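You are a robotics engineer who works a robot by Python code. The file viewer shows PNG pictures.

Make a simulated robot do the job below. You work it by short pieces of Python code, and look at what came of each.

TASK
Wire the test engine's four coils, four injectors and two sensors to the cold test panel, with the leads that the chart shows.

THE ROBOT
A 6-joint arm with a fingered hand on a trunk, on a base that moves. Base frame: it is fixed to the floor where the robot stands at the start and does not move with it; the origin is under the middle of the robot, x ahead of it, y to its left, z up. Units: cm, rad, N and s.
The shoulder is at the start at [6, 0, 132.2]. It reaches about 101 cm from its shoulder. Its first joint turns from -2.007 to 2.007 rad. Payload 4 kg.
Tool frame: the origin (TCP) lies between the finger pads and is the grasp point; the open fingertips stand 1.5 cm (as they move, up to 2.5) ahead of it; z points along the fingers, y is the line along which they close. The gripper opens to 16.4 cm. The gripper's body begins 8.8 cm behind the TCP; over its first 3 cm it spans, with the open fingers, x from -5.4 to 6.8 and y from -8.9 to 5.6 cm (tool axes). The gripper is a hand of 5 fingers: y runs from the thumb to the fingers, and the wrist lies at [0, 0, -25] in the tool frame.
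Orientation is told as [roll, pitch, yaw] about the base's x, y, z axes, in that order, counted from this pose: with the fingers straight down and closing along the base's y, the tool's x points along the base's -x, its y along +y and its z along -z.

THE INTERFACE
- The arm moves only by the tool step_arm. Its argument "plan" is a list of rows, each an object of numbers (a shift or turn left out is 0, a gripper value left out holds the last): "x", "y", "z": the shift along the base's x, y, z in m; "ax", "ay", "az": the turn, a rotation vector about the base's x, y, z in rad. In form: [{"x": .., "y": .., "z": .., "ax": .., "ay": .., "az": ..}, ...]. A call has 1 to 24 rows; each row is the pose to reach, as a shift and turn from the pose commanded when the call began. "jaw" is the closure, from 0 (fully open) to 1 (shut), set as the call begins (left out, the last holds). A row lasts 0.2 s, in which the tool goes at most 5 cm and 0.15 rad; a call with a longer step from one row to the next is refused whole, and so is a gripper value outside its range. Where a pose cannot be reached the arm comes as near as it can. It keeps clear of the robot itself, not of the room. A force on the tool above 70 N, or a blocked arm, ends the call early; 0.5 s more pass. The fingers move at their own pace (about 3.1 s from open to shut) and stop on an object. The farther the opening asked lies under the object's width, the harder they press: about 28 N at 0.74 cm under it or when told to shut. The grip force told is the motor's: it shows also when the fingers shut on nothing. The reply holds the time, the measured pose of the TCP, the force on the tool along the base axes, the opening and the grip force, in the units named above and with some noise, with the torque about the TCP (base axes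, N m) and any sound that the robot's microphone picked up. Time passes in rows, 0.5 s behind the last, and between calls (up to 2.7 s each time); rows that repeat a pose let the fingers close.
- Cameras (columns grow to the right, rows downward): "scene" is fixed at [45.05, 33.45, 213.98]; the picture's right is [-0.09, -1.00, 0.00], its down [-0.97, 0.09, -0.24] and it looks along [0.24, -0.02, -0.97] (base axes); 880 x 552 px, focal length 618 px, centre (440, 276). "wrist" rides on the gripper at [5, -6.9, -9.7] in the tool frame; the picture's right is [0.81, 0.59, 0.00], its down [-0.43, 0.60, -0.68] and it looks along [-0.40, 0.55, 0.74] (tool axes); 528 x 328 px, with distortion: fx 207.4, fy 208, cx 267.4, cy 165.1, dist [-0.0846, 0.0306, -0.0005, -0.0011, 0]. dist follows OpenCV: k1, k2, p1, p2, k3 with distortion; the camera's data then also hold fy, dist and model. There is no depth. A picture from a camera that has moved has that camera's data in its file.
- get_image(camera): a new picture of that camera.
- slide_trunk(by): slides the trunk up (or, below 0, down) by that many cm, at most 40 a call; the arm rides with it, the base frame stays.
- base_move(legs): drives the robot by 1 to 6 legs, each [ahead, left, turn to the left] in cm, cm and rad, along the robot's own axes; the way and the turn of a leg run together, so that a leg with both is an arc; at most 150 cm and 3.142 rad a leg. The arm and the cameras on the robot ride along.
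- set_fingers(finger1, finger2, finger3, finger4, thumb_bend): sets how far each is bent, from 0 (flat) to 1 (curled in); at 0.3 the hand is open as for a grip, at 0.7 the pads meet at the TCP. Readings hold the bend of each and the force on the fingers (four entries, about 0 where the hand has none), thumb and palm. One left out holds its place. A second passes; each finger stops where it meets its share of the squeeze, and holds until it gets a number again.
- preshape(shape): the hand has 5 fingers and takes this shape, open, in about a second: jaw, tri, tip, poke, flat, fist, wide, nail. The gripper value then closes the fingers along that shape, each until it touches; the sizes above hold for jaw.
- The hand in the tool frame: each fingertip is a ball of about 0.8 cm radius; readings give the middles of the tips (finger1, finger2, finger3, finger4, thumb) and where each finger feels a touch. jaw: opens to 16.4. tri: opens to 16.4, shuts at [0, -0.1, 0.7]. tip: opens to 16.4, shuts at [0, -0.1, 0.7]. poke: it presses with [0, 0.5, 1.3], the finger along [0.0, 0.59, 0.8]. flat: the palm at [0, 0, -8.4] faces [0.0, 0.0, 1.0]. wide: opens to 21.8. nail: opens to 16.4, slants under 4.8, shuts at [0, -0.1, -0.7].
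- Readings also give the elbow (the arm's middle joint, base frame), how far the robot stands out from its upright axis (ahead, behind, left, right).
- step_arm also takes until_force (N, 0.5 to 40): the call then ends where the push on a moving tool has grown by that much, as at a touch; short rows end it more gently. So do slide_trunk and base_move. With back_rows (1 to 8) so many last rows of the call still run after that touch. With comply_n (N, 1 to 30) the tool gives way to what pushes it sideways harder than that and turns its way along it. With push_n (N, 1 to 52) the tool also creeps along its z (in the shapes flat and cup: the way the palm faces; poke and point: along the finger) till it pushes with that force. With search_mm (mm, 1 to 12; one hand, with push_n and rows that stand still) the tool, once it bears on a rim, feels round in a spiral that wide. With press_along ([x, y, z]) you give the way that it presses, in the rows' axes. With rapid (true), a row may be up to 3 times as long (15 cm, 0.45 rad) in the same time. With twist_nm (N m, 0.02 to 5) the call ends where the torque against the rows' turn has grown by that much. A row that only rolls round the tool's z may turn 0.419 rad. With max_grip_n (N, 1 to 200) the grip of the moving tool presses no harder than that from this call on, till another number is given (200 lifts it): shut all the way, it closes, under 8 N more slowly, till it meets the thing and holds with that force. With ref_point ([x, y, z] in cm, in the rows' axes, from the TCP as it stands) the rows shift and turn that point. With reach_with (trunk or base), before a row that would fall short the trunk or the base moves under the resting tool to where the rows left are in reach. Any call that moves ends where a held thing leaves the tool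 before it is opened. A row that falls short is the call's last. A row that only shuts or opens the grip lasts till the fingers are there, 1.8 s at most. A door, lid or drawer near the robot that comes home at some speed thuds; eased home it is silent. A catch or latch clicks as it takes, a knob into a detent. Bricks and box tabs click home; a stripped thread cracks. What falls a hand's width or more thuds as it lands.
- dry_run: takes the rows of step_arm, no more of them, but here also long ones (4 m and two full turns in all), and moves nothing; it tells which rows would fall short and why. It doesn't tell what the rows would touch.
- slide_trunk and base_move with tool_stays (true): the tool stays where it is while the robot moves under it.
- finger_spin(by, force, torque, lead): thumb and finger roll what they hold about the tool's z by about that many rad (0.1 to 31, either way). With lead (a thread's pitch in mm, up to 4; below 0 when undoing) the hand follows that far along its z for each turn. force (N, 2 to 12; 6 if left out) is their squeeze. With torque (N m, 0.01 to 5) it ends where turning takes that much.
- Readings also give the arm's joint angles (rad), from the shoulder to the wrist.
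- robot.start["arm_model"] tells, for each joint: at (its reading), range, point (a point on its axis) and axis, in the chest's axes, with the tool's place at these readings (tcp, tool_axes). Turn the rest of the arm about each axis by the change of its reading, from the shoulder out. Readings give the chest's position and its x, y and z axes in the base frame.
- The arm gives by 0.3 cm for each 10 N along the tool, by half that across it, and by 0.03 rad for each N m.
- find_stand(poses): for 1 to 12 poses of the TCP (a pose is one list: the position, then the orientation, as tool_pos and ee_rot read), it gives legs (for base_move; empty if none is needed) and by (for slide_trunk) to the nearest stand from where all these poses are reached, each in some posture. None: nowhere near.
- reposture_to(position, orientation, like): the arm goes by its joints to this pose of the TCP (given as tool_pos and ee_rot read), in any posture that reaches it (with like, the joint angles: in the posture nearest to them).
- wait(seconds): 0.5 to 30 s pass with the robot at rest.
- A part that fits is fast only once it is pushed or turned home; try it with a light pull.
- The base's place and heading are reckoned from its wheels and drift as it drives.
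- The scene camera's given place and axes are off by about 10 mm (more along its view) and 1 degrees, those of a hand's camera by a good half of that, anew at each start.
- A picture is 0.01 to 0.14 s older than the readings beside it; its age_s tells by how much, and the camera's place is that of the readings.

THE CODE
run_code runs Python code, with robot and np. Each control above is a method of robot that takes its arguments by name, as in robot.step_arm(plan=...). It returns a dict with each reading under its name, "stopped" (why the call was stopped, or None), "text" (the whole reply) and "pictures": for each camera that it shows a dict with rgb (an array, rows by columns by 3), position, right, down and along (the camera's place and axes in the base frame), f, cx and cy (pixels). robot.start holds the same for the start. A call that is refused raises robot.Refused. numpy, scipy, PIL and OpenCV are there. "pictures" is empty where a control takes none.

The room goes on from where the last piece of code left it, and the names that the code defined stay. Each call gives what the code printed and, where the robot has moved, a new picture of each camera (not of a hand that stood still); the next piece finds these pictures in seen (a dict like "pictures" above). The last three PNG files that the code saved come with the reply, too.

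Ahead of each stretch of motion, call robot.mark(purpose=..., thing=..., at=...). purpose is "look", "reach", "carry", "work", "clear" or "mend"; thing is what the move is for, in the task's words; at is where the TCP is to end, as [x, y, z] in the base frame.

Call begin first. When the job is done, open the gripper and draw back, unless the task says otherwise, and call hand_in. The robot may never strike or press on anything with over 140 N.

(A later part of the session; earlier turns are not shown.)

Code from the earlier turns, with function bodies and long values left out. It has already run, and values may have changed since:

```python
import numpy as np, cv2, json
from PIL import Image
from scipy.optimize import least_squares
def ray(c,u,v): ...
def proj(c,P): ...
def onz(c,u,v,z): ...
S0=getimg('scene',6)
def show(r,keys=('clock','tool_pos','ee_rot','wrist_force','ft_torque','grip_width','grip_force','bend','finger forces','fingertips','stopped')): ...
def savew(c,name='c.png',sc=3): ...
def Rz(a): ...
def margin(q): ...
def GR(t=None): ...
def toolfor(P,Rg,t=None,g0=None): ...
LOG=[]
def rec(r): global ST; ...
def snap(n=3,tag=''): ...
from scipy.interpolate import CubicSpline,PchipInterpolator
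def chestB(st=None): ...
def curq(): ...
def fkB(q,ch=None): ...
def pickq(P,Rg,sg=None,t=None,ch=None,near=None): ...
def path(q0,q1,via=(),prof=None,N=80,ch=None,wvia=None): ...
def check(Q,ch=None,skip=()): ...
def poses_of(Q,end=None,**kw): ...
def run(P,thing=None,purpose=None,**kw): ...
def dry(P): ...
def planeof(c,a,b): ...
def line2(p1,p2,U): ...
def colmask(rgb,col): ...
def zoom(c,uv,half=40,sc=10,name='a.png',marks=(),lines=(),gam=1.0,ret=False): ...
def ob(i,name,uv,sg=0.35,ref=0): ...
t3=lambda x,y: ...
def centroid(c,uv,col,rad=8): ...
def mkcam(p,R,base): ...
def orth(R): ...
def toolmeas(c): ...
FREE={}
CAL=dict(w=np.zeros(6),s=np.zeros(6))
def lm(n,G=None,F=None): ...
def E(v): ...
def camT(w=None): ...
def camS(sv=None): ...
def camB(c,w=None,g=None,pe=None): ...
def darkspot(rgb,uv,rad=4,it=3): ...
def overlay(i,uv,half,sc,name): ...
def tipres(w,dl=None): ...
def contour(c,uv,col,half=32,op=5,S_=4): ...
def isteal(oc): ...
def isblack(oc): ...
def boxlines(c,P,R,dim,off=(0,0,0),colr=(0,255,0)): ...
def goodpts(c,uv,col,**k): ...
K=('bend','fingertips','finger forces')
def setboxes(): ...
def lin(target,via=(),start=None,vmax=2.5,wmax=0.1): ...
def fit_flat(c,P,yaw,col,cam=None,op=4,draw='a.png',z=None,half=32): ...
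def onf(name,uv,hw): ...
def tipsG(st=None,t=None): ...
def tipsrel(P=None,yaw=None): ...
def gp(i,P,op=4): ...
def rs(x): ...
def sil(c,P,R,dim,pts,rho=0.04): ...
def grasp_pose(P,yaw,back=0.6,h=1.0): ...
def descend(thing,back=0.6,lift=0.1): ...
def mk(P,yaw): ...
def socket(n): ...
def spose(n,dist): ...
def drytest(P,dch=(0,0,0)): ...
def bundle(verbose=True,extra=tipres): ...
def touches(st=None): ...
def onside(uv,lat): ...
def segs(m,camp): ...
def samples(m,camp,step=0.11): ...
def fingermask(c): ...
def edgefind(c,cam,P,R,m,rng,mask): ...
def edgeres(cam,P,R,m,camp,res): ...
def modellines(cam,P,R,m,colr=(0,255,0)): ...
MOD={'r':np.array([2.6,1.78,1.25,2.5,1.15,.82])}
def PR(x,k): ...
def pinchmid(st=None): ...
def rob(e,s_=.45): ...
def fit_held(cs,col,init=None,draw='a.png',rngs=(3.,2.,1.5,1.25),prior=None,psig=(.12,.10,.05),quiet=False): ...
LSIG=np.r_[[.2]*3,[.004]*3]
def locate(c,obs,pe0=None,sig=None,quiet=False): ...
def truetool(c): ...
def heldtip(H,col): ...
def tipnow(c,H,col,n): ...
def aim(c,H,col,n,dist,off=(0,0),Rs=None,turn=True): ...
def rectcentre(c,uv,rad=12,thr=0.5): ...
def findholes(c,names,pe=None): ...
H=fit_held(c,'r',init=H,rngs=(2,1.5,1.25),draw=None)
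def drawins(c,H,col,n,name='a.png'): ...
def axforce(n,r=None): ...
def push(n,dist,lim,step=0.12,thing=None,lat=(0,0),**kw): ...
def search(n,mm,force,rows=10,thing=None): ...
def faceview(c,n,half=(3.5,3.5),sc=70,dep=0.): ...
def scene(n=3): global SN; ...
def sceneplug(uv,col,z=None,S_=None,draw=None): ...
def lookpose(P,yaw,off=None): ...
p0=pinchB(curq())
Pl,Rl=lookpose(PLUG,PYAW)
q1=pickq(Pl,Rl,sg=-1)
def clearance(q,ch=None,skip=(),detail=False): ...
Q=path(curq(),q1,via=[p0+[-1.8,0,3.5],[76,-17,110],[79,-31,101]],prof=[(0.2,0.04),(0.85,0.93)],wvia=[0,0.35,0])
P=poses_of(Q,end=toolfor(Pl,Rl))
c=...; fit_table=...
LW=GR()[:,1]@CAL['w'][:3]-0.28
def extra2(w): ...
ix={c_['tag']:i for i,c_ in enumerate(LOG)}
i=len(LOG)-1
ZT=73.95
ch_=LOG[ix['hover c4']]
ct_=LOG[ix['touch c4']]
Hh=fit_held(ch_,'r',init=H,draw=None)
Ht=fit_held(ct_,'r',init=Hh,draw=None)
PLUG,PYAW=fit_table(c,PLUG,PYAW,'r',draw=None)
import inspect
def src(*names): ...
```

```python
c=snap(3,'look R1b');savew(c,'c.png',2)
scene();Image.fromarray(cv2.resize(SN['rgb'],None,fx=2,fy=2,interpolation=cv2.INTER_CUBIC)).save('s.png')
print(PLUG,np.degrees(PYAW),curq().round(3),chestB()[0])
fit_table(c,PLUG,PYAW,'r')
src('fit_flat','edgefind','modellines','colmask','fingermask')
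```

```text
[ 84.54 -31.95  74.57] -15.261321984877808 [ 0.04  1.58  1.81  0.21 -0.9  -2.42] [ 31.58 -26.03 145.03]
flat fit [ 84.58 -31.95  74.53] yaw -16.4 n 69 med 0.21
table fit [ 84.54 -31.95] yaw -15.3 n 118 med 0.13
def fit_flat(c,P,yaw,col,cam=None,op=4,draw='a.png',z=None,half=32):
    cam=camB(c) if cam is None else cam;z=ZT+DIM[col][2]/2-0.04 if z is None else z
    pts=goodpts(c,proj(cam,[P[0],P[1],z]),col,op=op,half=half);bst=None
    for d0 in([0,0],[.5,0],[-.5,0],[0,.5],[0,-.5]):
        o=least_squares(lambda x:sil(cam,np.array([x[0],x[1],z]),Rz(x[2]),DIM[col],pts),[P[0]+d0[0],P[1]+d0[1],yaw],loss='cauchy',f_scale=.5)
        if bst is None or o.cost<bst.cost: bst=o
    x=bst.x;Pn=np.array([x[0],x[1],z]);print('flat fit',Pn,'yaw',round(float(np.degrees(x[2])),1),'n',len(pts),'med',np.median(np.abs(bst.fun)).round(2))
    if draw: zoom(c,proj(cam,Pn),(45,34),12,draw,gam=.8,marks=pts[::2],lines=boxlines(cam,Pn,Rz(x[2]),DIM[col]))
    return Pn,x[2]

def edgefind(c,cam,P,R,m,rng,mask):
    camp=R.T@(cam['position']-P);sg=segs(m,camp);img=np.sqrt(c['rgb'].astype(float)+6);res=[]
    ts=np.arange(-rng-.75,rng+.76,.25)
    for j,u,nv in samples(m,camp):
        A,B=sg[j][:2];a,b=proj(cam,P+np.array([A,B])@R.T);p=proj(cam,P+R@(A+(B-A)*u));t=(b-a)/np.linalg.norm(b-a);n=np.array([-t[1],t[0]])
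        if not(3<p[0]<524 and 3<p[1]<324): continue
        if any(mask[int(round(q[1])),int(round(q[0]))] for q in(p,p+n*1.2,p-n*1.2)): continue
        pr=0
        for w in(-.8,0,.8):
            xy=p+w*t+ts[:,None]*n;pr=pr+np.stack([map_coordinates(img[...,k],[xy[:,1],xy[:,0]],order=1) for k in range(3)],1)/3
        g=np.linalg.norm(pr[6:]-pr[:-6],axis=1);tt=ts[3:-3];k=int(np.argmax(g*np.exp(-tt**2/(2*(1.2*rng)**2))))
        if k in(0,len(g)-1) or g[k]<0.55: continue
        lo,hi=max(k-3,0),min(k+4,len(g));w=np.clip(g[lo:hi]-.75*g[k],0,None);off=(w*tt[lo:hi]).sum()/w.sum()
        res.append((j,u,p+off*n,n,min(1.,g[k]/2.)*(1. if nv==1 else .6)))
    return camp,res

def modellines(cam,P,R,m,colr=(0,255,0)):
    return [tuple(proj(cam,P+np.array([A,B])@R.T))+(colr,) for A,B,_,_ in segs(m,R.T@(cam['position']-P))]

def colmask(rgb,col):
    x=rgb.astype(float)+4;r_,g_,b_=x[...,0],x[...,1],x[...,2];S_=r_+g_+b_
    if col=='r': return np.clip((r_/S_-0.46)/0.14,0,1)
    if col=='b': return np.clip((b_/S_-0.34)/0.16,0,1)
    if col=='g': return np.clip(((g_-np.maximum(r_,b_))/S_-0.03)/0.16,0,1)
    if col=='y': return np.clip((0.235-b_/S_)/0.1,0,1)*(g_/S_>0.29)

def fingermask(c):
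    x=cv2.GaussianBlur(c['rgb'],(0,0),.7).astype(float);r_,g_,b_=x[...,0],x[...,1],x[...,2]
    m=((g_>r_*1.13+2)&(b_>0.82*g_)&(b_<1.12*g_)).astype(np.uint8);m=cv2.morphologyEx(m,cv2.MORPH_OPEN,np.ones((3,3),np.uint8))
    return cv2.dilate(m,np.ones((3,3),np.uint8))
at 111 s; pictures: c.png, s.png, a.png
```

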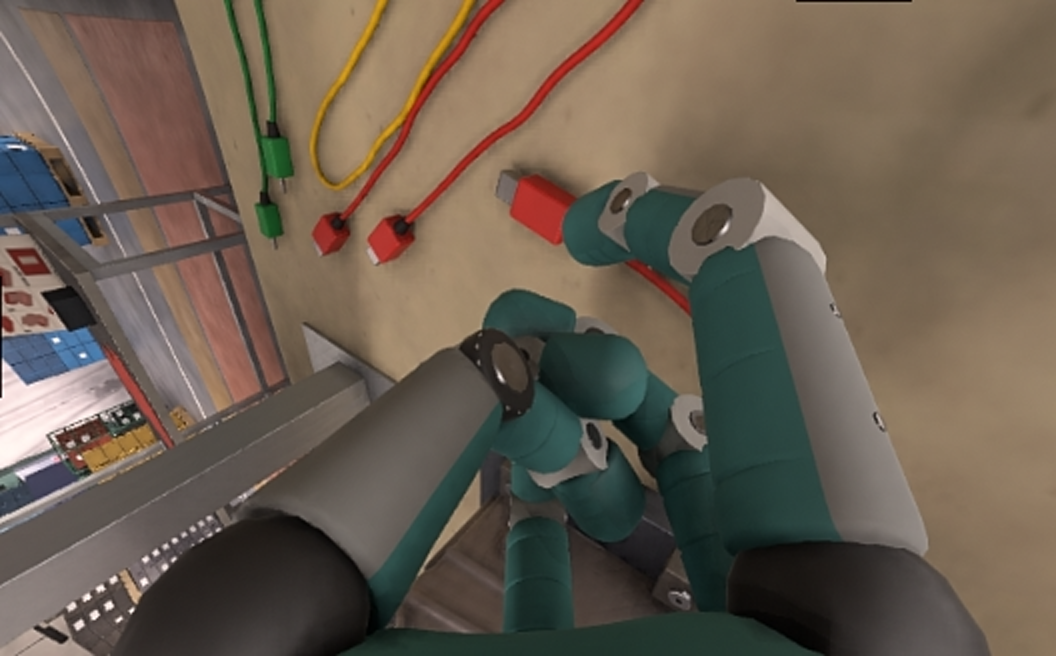

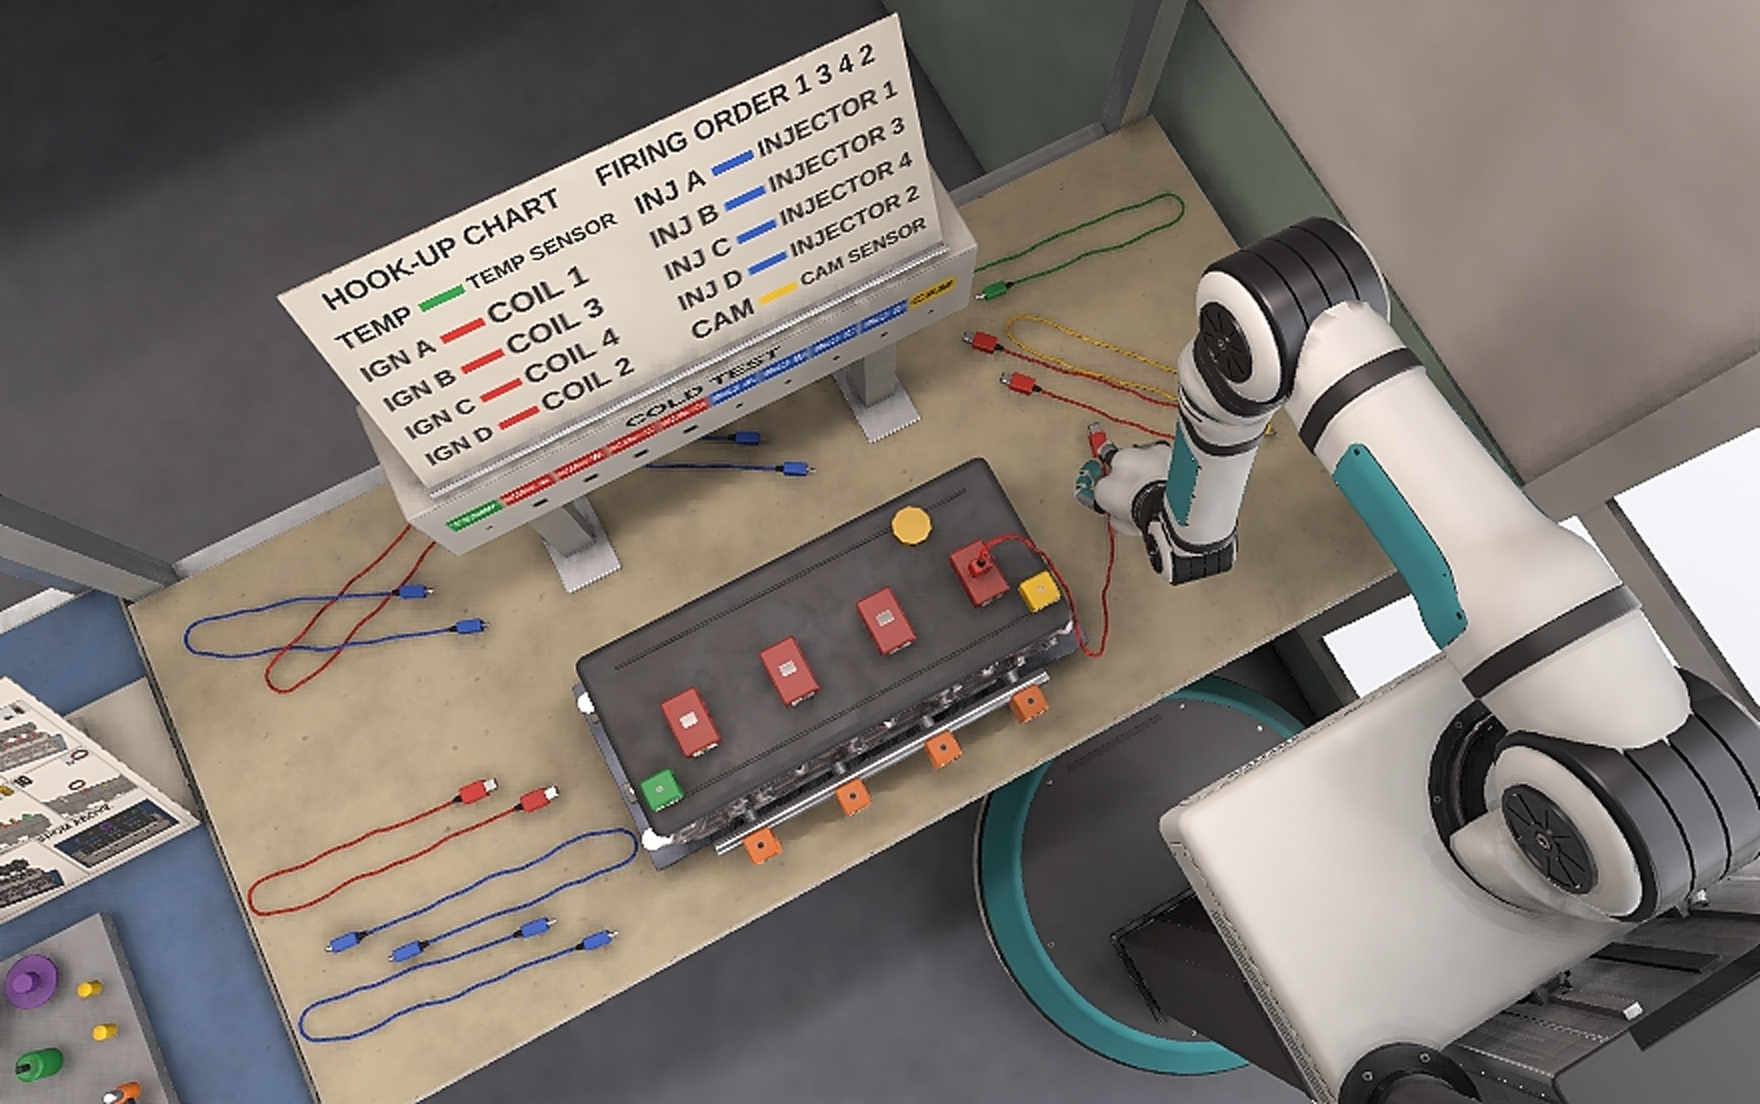

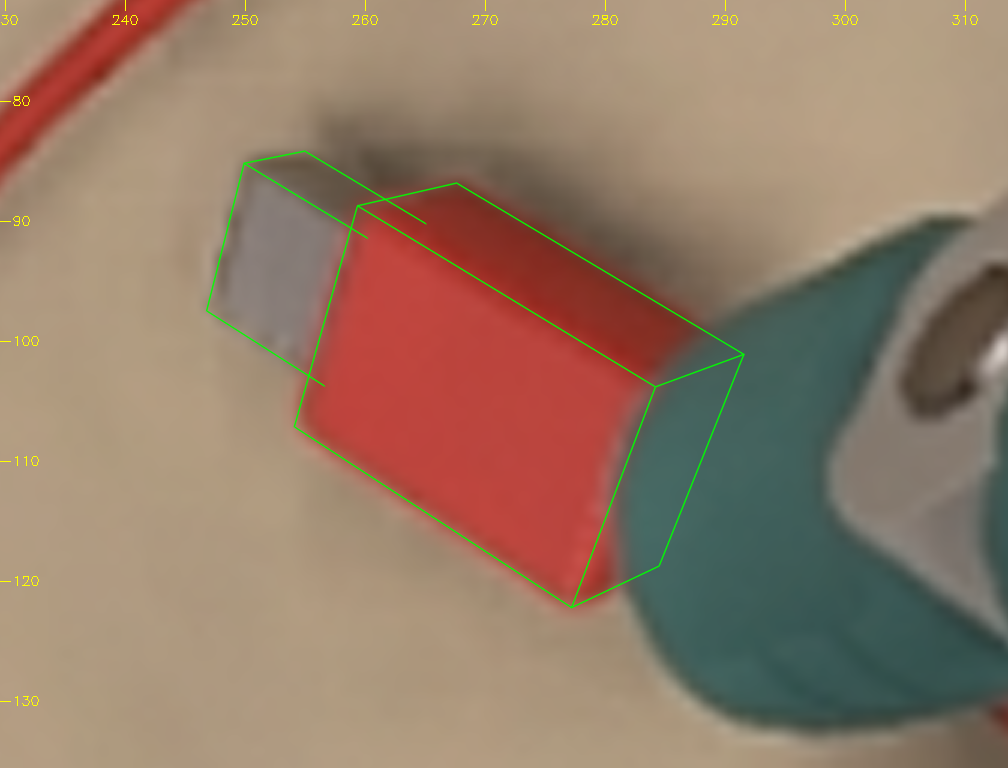

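```python
descend("red lead, free plug")
c=snap(2,'down R1b');savew(c,'c.png',2)
print(ST['finger forces'],ST['bend'])
```

```text
bend [0.61, 0.82, 0.61, 0.93, 1.0]
fingertips [[2.53, -0.74, 0.74], [-0.43, -0.86, -1.32], [-1.5, 2.08, 0.71], [1.84, 0.43, -3.43], [0.0, 3.14, -5.01]]
finger forces [0.7, 0.1, 0.0, 0.0, 0.0, 0.0]
wrist_force [-0.4, 0.4, 1.0]
>> touch: [[2.58, -0.31, 1.6], -, -, -, -]
>> joints allow a turn about the tool's z of: [5.411, -0.524]
>> a touch in row 6; it went on from row 7
tips f1,f3 (fwd,left,above table) [[-0.57, -2.45, 0.9], [-0.54, 2.47, 0.99]]
[0.7, 0.1, 0.0, 0.0, 0.0, 0.0] [0.61, 0.82, 0.61, 0.93, 1.0]
at 114 s; pictures: scene, wrist, c.png
```

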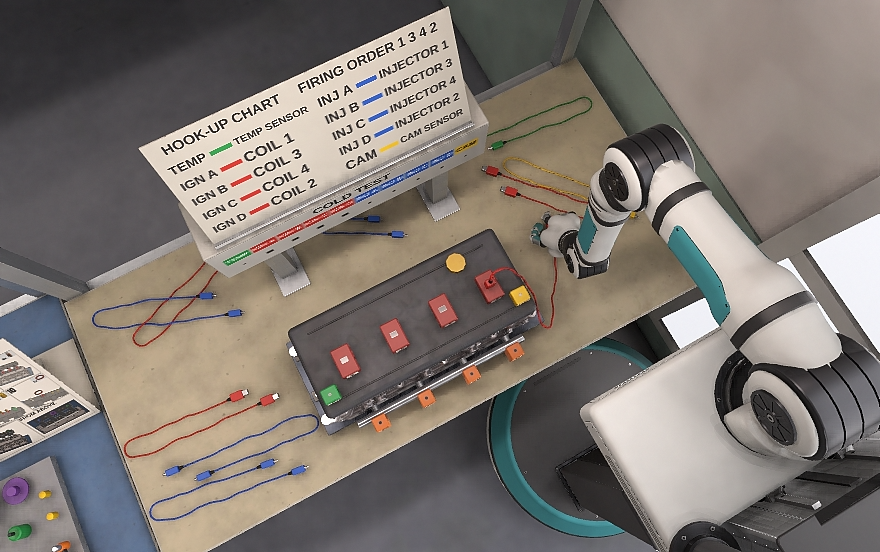

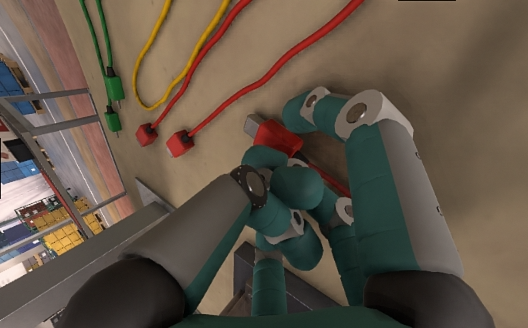

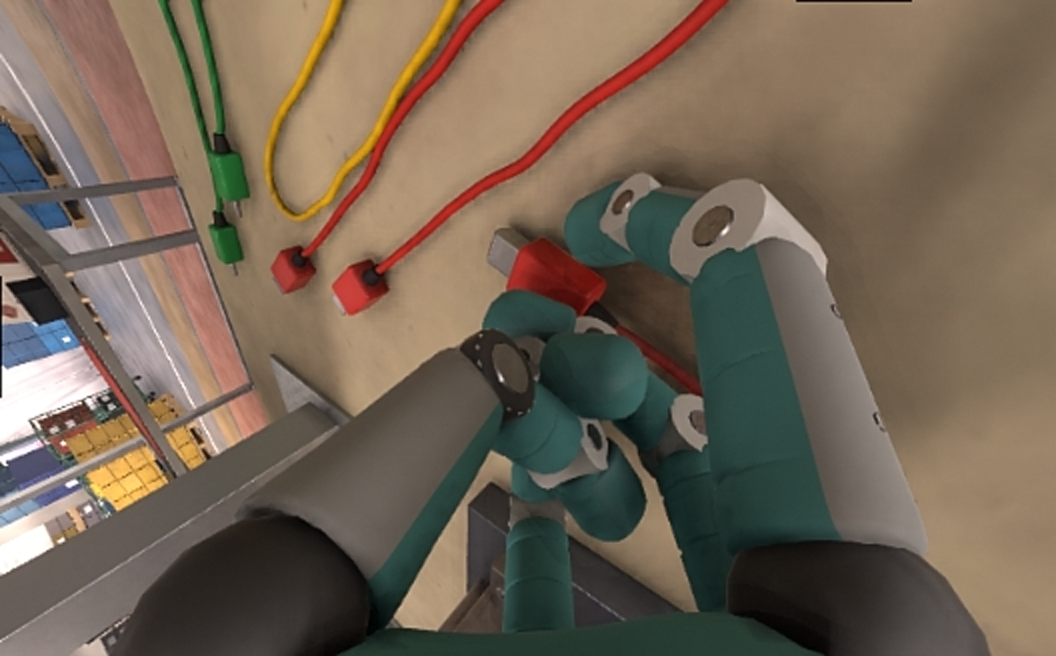

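```python
r=rec(robot.set_fingers(finger1=0.7,finger3=0.7));show(r,K+('wrist_force',));tipsrel()
c=snap(3,'held R1b');H=fit_held(c,'r');G0=np.array(tipsG()[0]);print(G0)
```

```text
bend [0.63, 0.82, 0.65, 0.93, 1.0]
fingertips [[1.54, -0.52, 1.14], [-0.43, -0.86, -1.32], [-0.83, 1.11, 1.1], [1.84, 0.43, -3.43], [-0.02, 3.15, -5.08]]
finger forces [6.3, 0.0, 4.7, 0.0, 0.1, 0.1]
wrist_force [-2.0, -0.6, 4.2]
>> mean force: [-0.34, -0.27, 1.17]
>> touch: [[1.23, -0.28, 1.29], -, [-0.51, 0.62, 1.08], -, -]
tips f1,f3 (fwd,left,above table) [[-0.09, -1.51, 1.01], [-0.06, 1.37, 1.1]]
held: centre [ 0.15 -0.   -0.1 ] roll,pitch,yaw [-2.   4.2  0.6] sd [1.4 1.1 0.8] tip [ 2.7   0.02 -0.28] score 42
[0.36 0.3  1.12]
at 115 s; pictures: scene, wrist, a.png
```

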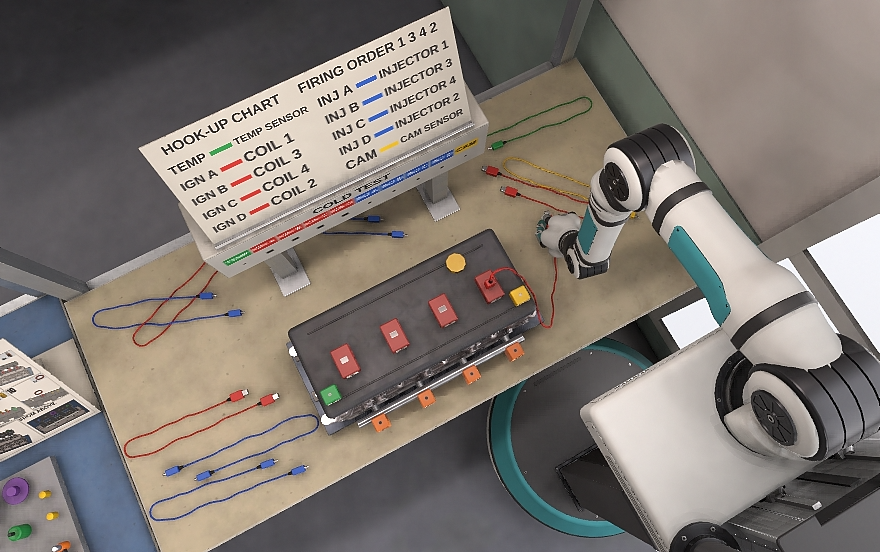

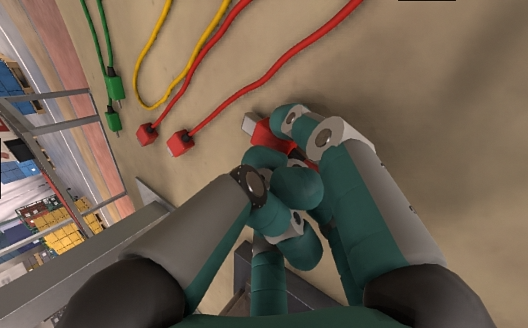

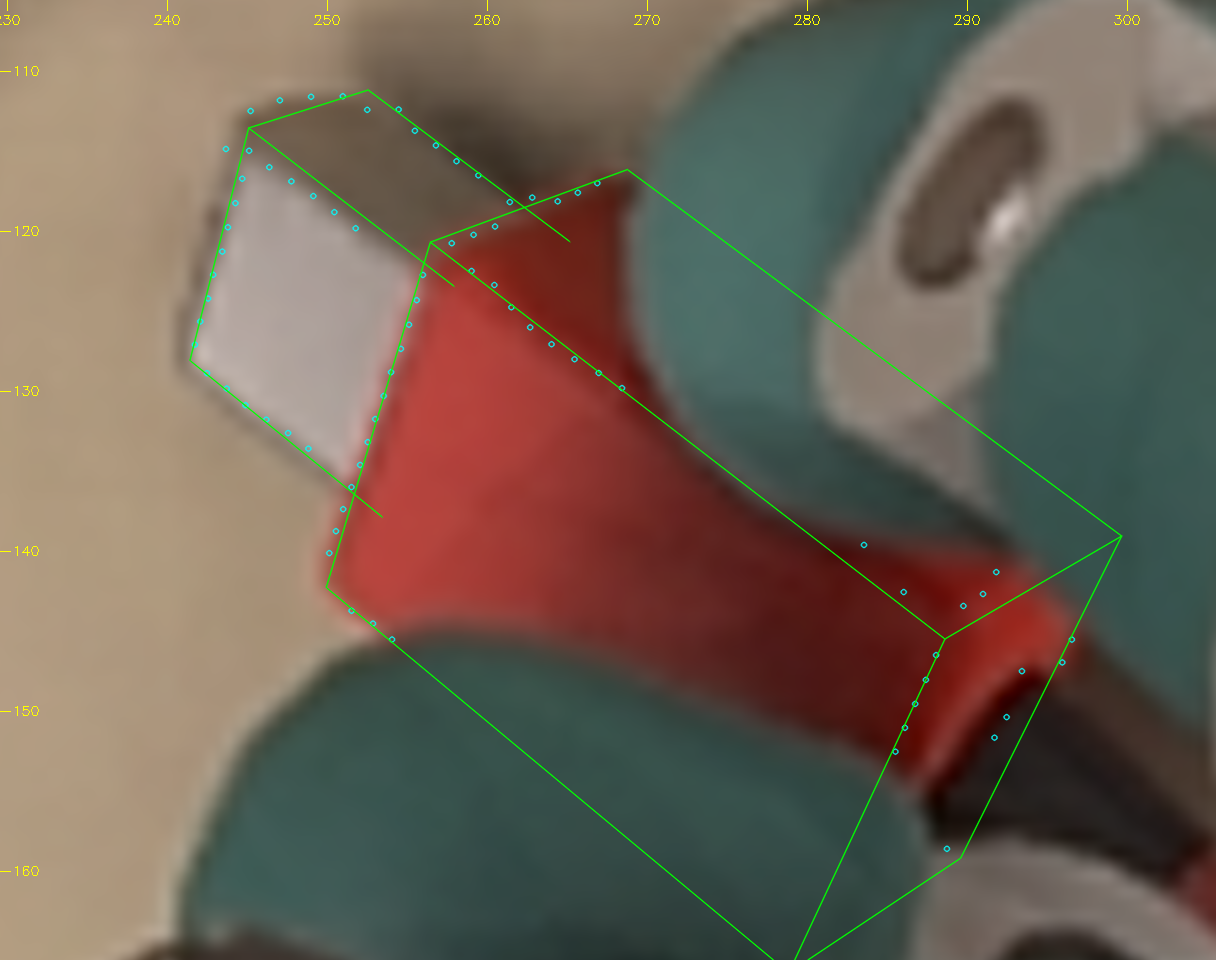

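```python
q0=curq();q1=pickq(*spose('pIGNC',6.0),sg=1);print(q0.round(2),q1.round(2),margin(q1),clearance(q1),lm('pIGNC'))
for via,prof in [([(85.5,-31,82),(88,-26,96),(90.5,-8,104)],[(.15,.03),(.5,.5)]),([(85.5,-31,82),(88,-26,96),(90.5,-8,104)],[(.15,.03),(.5,.7)]),([(85.5,-31,82),(88,-26,98),(90.5,-8,106)],[(.15,.03),(.5,.3)])]:
    Q=path(q0,q1,via=via,prof=prof);check(Q)
    Rs=[fkB(q)[1]@GR() for q in Q[::10]];print([ (R[:,0].round(1).tolist()) for R in Rs])
```

```text
[ 0.08  1.7   1.6   0.16 -0.8  -2.46] [-0.81  1.08  1.5  -1.4   0.47 -0.42] 0.9449626539657434 (5.49, 'panel', 0) [ 97.53  16.51 105.02]
clear (0.34, 'table', 0) at 0 | mid (2.81, 'table', 0) at 4 | margin 0.54 at 0 | min|j6| 0.0 maxdq 0.04
[[1.0, -0.3, 0.0], [1.0, -0.3, -0.0], [1.0, -0.3, -0.1], [0.9, -0.3, -0.2], [0.9, -0.2, -0.3], [0.9, -0.1, -0.3], [1.0, -0.1, -0.3], [1.0, -0.0, -0.2], [1.0, 0.0, -0.0]]
clear (0.34, 'table', 0) at 0 | mid (2.81, 'table', 0) at 4 | margin 0.54 at 0 | min|j6| 0.0 maxdq 0.07
[[1.0, -0.3, 0.0], [1.0, -0.3, -0.0], [0.9, -0.3, -0.1], [0.9, -0.3, -0.4], [0.9, -0.3, -0.4], [0.9, -0.3, -0.3], [1.0, -0.2, -0.2], [1.0, -0.1, -0.1], [1.0, 0.0, -0.0]]
clear (0.34, 'table', 0) at 0 | mid (2.84, 'table', 0) at 4 | margin 0.44 at 38 | min|j6| 0.01 maxdq 0.04
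[[1.0, -0.3, 0.0], [1.0, -0.3, -0.0], [1.0, -0.3, -0.0], [1.0, -0.2, -0.1], [1.0, -0.2, -0.2], [1.0, -0.1, -0.2], [1.0, 0.0, -0.3], [1.0, 0.0, -0.2], [1.0, 0.0, -0.0]]
at 115 s; pictures: none, as the robot has not moved
```

```python
Q=path(q0,q1,via=[(85.5,-31,82),(88,-26,96),(90.5,-8,104)],prof=[(.15,.03),(.5,.5)])
P=poses_of(Q,end=toolfor(*spose('pIGNC',6.0)));print(len(P));dry(P)
print(min(clearance(q) for q in Q[12:]))
```

```text
18
every row is in reach
fingertips at the last pose, as now bent (base frame): [[78.7, 48.8, 104.9], [77.7, 50.0, 107.6], [77.6, 51.6, 105.0], [75.3, 47.9, 108.0], [72.4, 50.0, 108.6]]
(4.37, 'panel', 15)
at 115 s; pictures: scene, wrist
```

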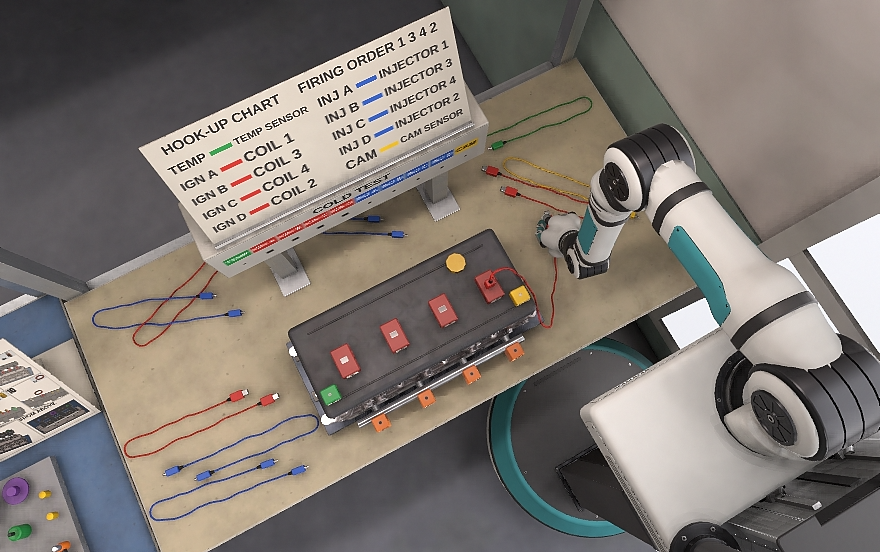

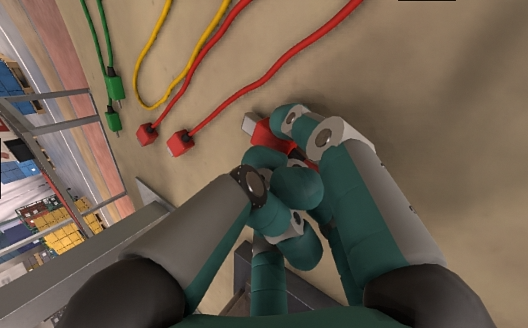

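```python
r=run(P,"red lead's plug to panel socket IGN C","carry");show(r,K+('wrist_force',));print(curq().round(2))
c=snap(3,'pre IGNC');savew(c,'c.png',3);H=fit_held(c,'r',init=H)
```

```text
bend [0.62, 0.82, 0.65, 0.93, 1.0]
fingertips [[1.69, -0.59, 1.13], [-0.43, -0.86, -1.32], [-0.7, 1.25, 1.04], [1.81, 0.44, -3.36], [0.01, 3.24, -5.04]]
finger forces [5.9, 0.0, 5.3, 0.1, 0.0, 0.0]
wrist_force [0.5, -0.4, -1.2]
>> touch: [[1.28, -0.28, 1.18], -, [-0.23, 0.84, 1.16], -, -]
>> joints allow a turn about the tool's z of: [3.316, -2.618]
[-0.82  1.08  1.51 -1.39  0.47 -0.42]
held: centre [ 0.21  0.02 -0.22] roll,pitch,yaw [-1.3 -1.3  6.6] sd [1.4 1.1 0.9] tip [ 2.74  0.31 -0.16] score 33
at 120 s; pictures: scene, wrist, c.png, a.png
```

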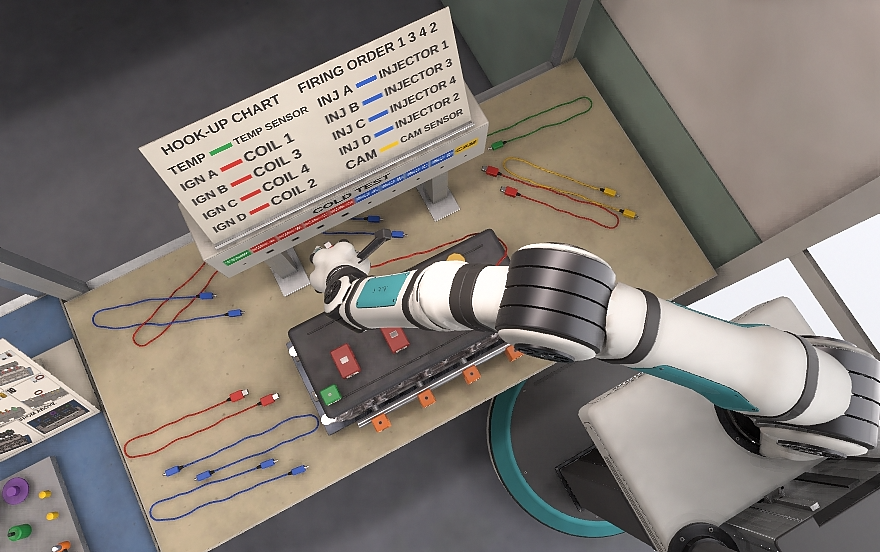

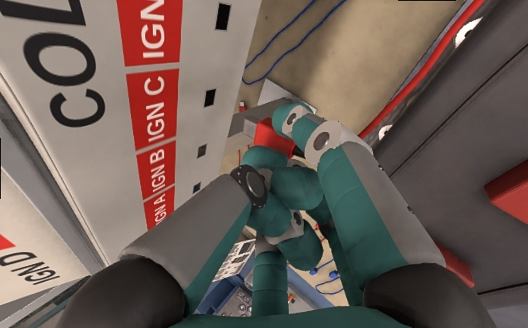

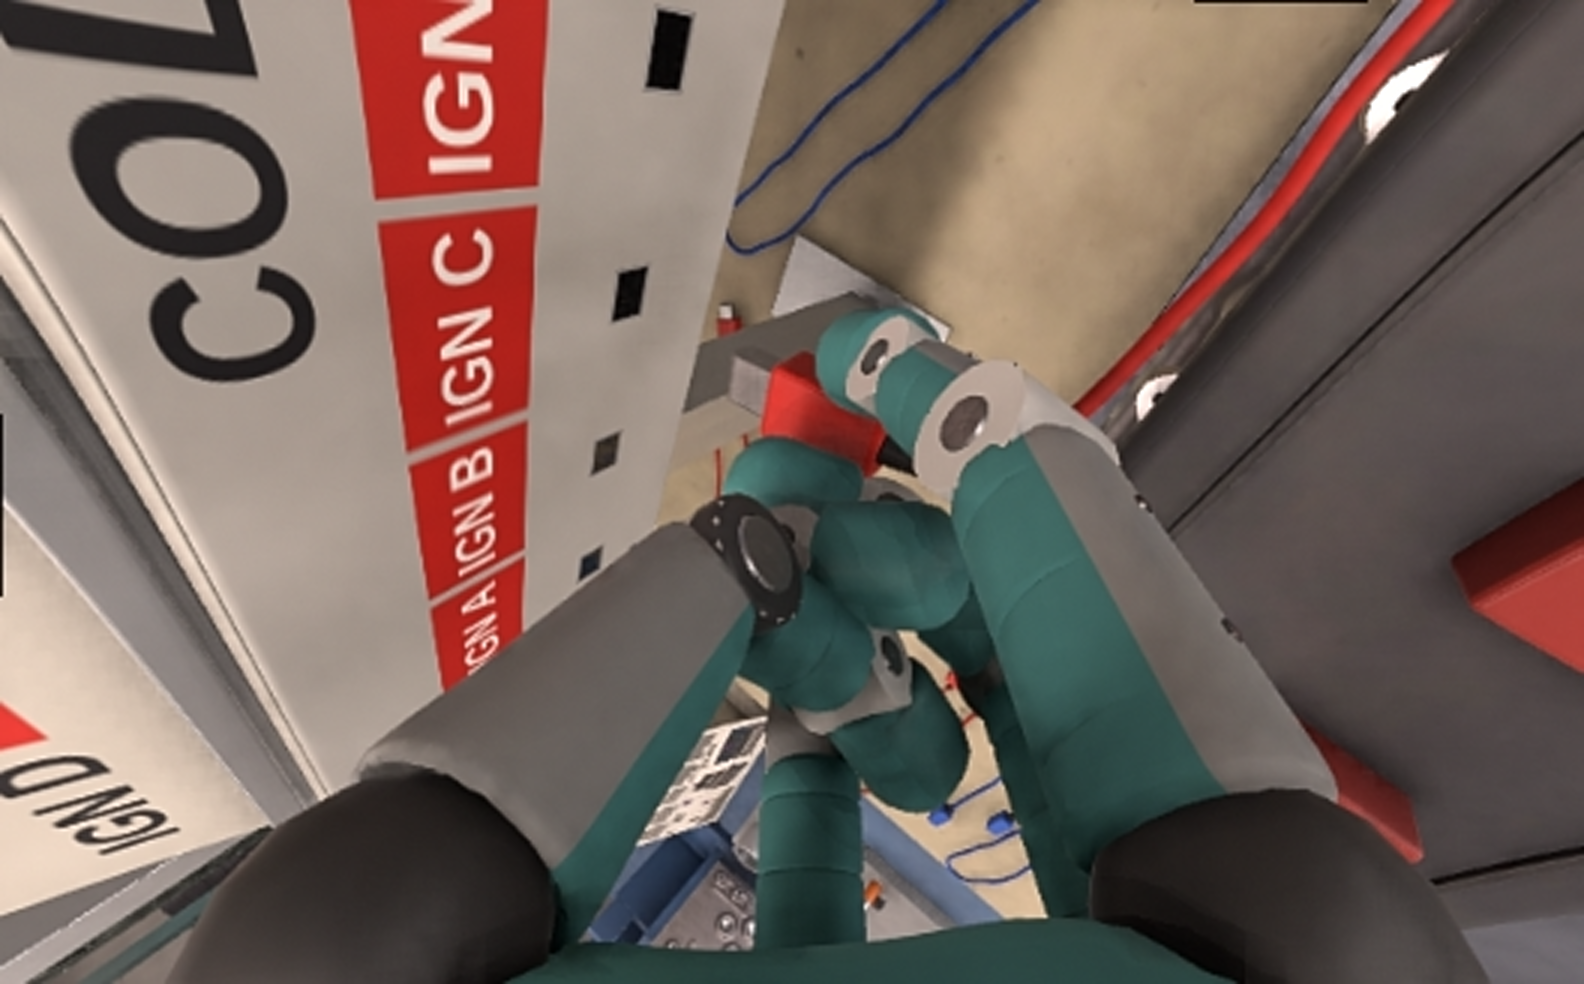

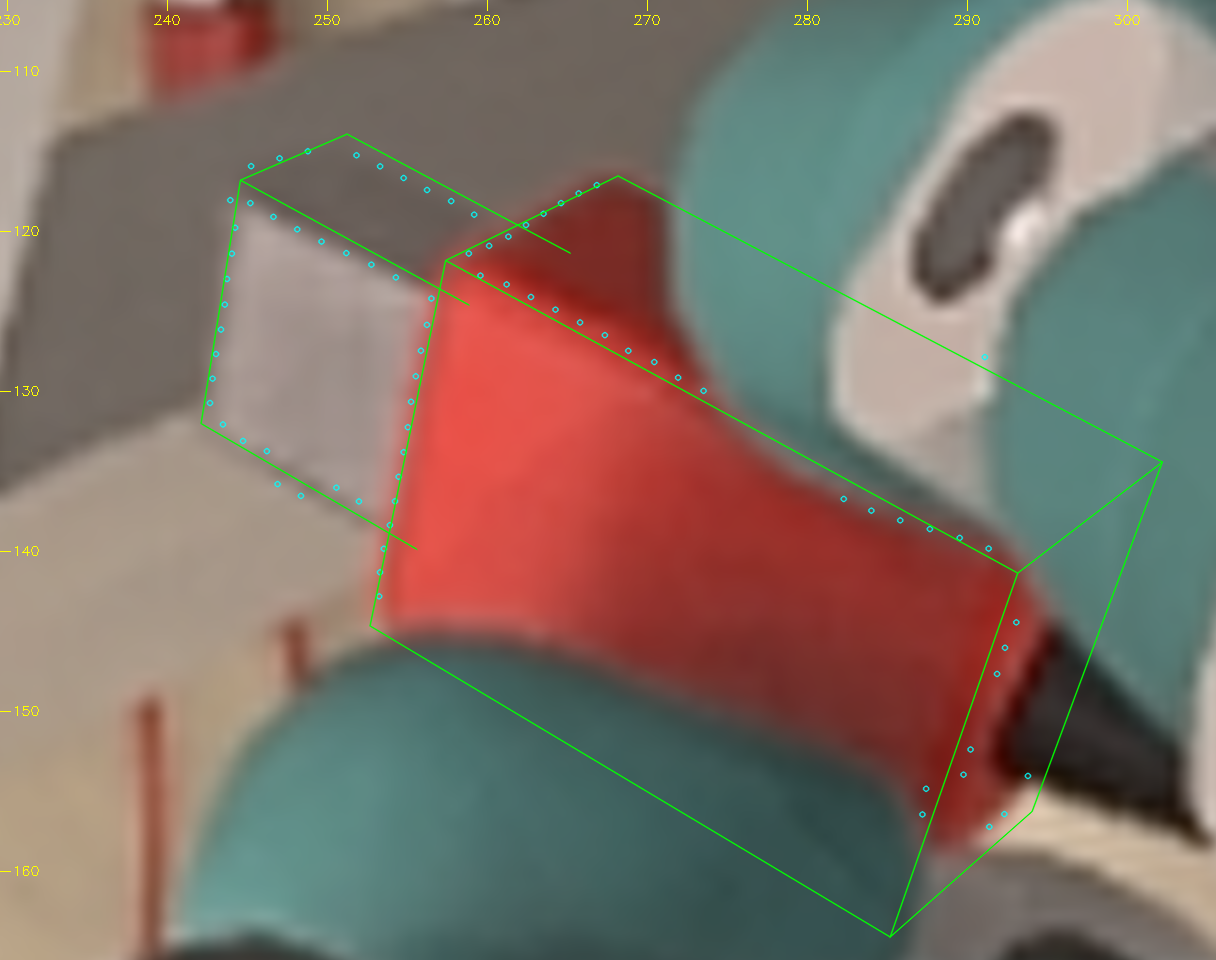

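```python
scene();zoom(SN,(430,260),(130,70),6,'s.png')
ob_=findholes(c,['pIGND','pIGNC','pIGNB','pIGNA']);locate(c,ob_)
print(tipnow(c,H,'r','pIGNC'))
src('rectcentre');print(LSIG)
```

```text
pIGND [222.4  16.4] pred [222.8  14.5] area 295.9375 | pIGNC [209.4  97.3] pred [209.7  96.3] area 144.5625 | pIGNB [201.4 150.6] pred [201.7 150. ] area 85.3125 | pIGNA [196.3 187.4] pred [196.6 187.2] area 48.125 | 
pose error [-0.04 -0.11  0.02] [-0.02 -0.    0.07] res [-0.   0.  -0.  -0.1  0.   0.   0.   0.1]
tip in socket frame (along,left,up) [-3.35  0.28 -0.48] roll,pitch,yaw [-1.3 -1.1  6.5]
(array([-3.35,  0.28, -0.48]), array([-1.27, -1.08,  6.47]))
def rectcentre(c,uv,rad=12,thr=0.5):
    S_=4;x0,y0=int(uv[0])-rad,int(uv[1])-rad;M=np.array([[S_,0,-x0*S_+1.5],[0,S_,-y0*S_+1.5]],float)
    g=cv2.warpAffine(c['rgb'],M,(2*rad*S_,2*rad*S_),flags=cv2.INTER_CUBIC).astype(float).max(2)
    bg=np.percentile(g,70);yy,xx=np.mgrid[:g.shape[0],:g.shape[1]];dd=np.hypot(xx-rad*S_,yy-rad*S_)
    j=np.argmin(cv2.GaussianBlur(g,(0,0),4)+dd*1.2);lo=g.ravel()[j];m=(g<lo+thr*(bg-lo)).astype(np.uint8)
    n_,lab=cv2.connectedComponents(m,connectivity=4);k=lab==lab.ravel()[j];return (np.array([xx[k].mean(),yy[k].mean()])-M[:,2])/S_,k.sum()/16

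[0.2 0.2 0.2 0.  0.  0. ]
at 120 s; pictures: s.png
```

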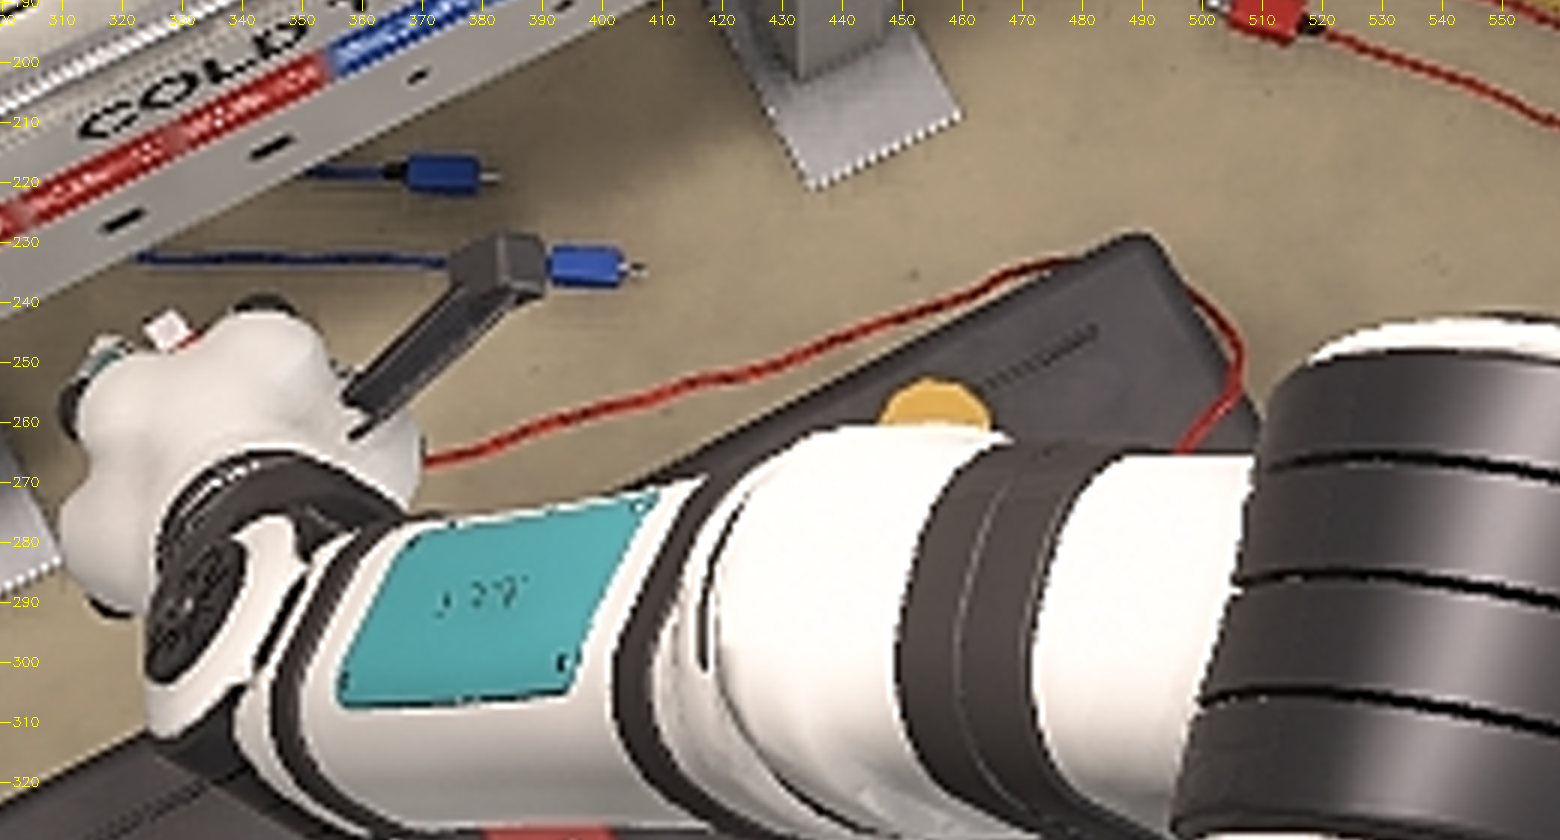

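```python
cam=camB(c,pe=c['pe'])
# wrist-picture points of the cord
wp=np.array([[1440,0],[1390,65],[1330,140],[1260,235],[1180,315],[1090,402]])/3
sp=np.array([[372,266.5],[385,262],[400,257.5],[415,254],[430,250],[445,244],[460,238.5],[470,234.5],[478,233]])
f_=PchipInterpolator(np.arange(len(sp)),sp)
for w in wp:
    best=None
    for u in np.linspace(-2,8,201):
        s=f_(u) if u>=0 else sp[0]+(sp[1]-sp[0])*u
        o1,d1=cam['position'],ray(cam,*w);o2,d2=SN['position'],ray(SN,*s)
        if isinstance(d1,tuple): d1=d1[-1];d2=d2[-1]
        t=np.linalg.lstsq(np.array([d1,-d2]).T,o2-o1,rcond=None)[0];e=np.linalg.norm(o1+t[0]*d1-o2-t[1]*d2)
        if best is None or e<best[0]: best=(e,o1+t[0]*d1,u)
    print(np.round(best[0],2),best[1].round(1),round(best[2],2))
print(onz(SN,478,233,88),onz(SN,478,233,85),onz(SN,498,238,88))
```

```text
0.02 [86.8  6.4 99.1] 1.7
0.06 [86.8  7.3 99.9] 1.4
0.04 [ 86.8   8.5 100.4] 1.05
0.01 [ 86.8  10.1 101.3] 0.45
0.01 [ 87.   11.9 101.3] -0.25
0.0 [ 87.4  14.3 101.1] -1.2
[ 86.68 -12.79  88.  ] [ 87.43 -13.41  85.  ] [ 83.67 -16.09  88.  ]
at 120 s; pictures: none, as the robot has not moved
```

```python
ims=[]
for i,l in enumerate(LOG):
    try: cam=camB(l)
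    except Exception as e: continue
    X=np.array([85.2,-15.5,89.]);dep=(X-cam['position'])@cam['along'];uv=proj(cam,X)
    if dep>3 and 0<uv[0]<528 and 0<uv[1]<328: print(i,l.get('tag'),cam['position'].round(0),uv.round(0))
zoom(SN,(420,370),(140,70),6,'s.png') if False else None
S_=S0;zoom(S0,(420,340),(150,110),5,'s.png',gam=.6)
```

```text
0 start [ 30. -42. 122.] [245. 235.]
1 above R1 [ 75. -53. 127.] [315. 167.]
2 way [ 67. -41. 101.] [374. 124.]
4 first [ 30. -42. 121.] [245. 236.]
17 lifted [ 82. -43.  92.] [22. 76.]
18 over c4 [ 63.  -0. 106.] [231. 109.]
19 firm [ 63.  -0. 106.] [231. 109.]
20 hover c4 [ 65.   2. 104.] [244.  98.]
21 touch c4 [ 65.   2. 103.] [250. 102.]
22 push c4 [ 65.   2. 102.] [251. 103.]
23 search c4 [ 64.   2. 102.] [255. 104.]
24 push2 c4 [ 64.   2. 101.] [258. 107.]
25 behind c4 [ 65.   2. 103.] [245.  98.]
26 relief c4 [ 65.   2. 104.] [239.  97.]
27 press c4 [ 65.   2. 103.] [242.  99.]
28 pull c4 [ 66.   2. 104.] [236.  98.]
29 open c4 [ 66.   2. 103.] [239.  98.]
30 pulled c4 [ 65.   2. 102.] [250. 102.]
31 repressed c4 [ 65.   2. 103.] [244. 100.]
32 look R1b [ 75. -37.  90.] [156. 328.]
33 look R1b [ 75. -37.  90.] [156. 328.]
at 120 s; pictures: s.png
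```

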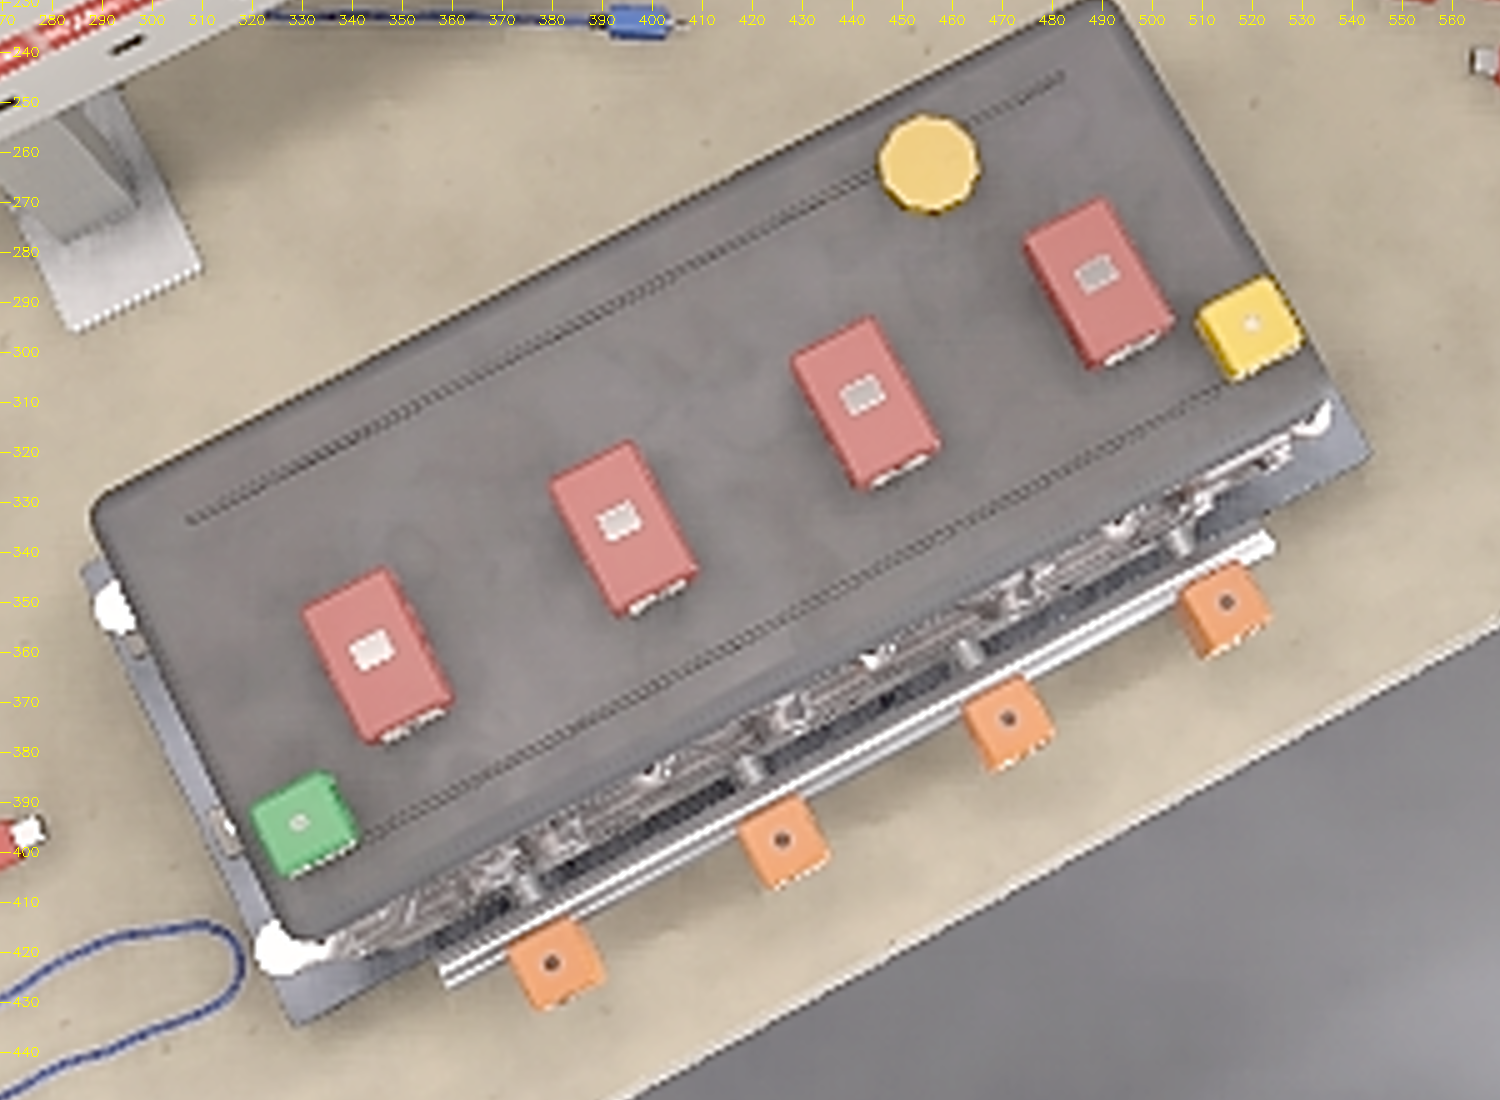

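```python
zoom(LOG[2],(380,100),(140,95),5,'a.png',gam=.55)
zoom(LOG[17],(70,100),(70,100),5,'b.png',gam=.55)
zoom(LOG[1],(330,150),(90,70),7,'c.png',gam=.55)
```

```text
at 120 s; pictures: a.png, b.png, c.png
```

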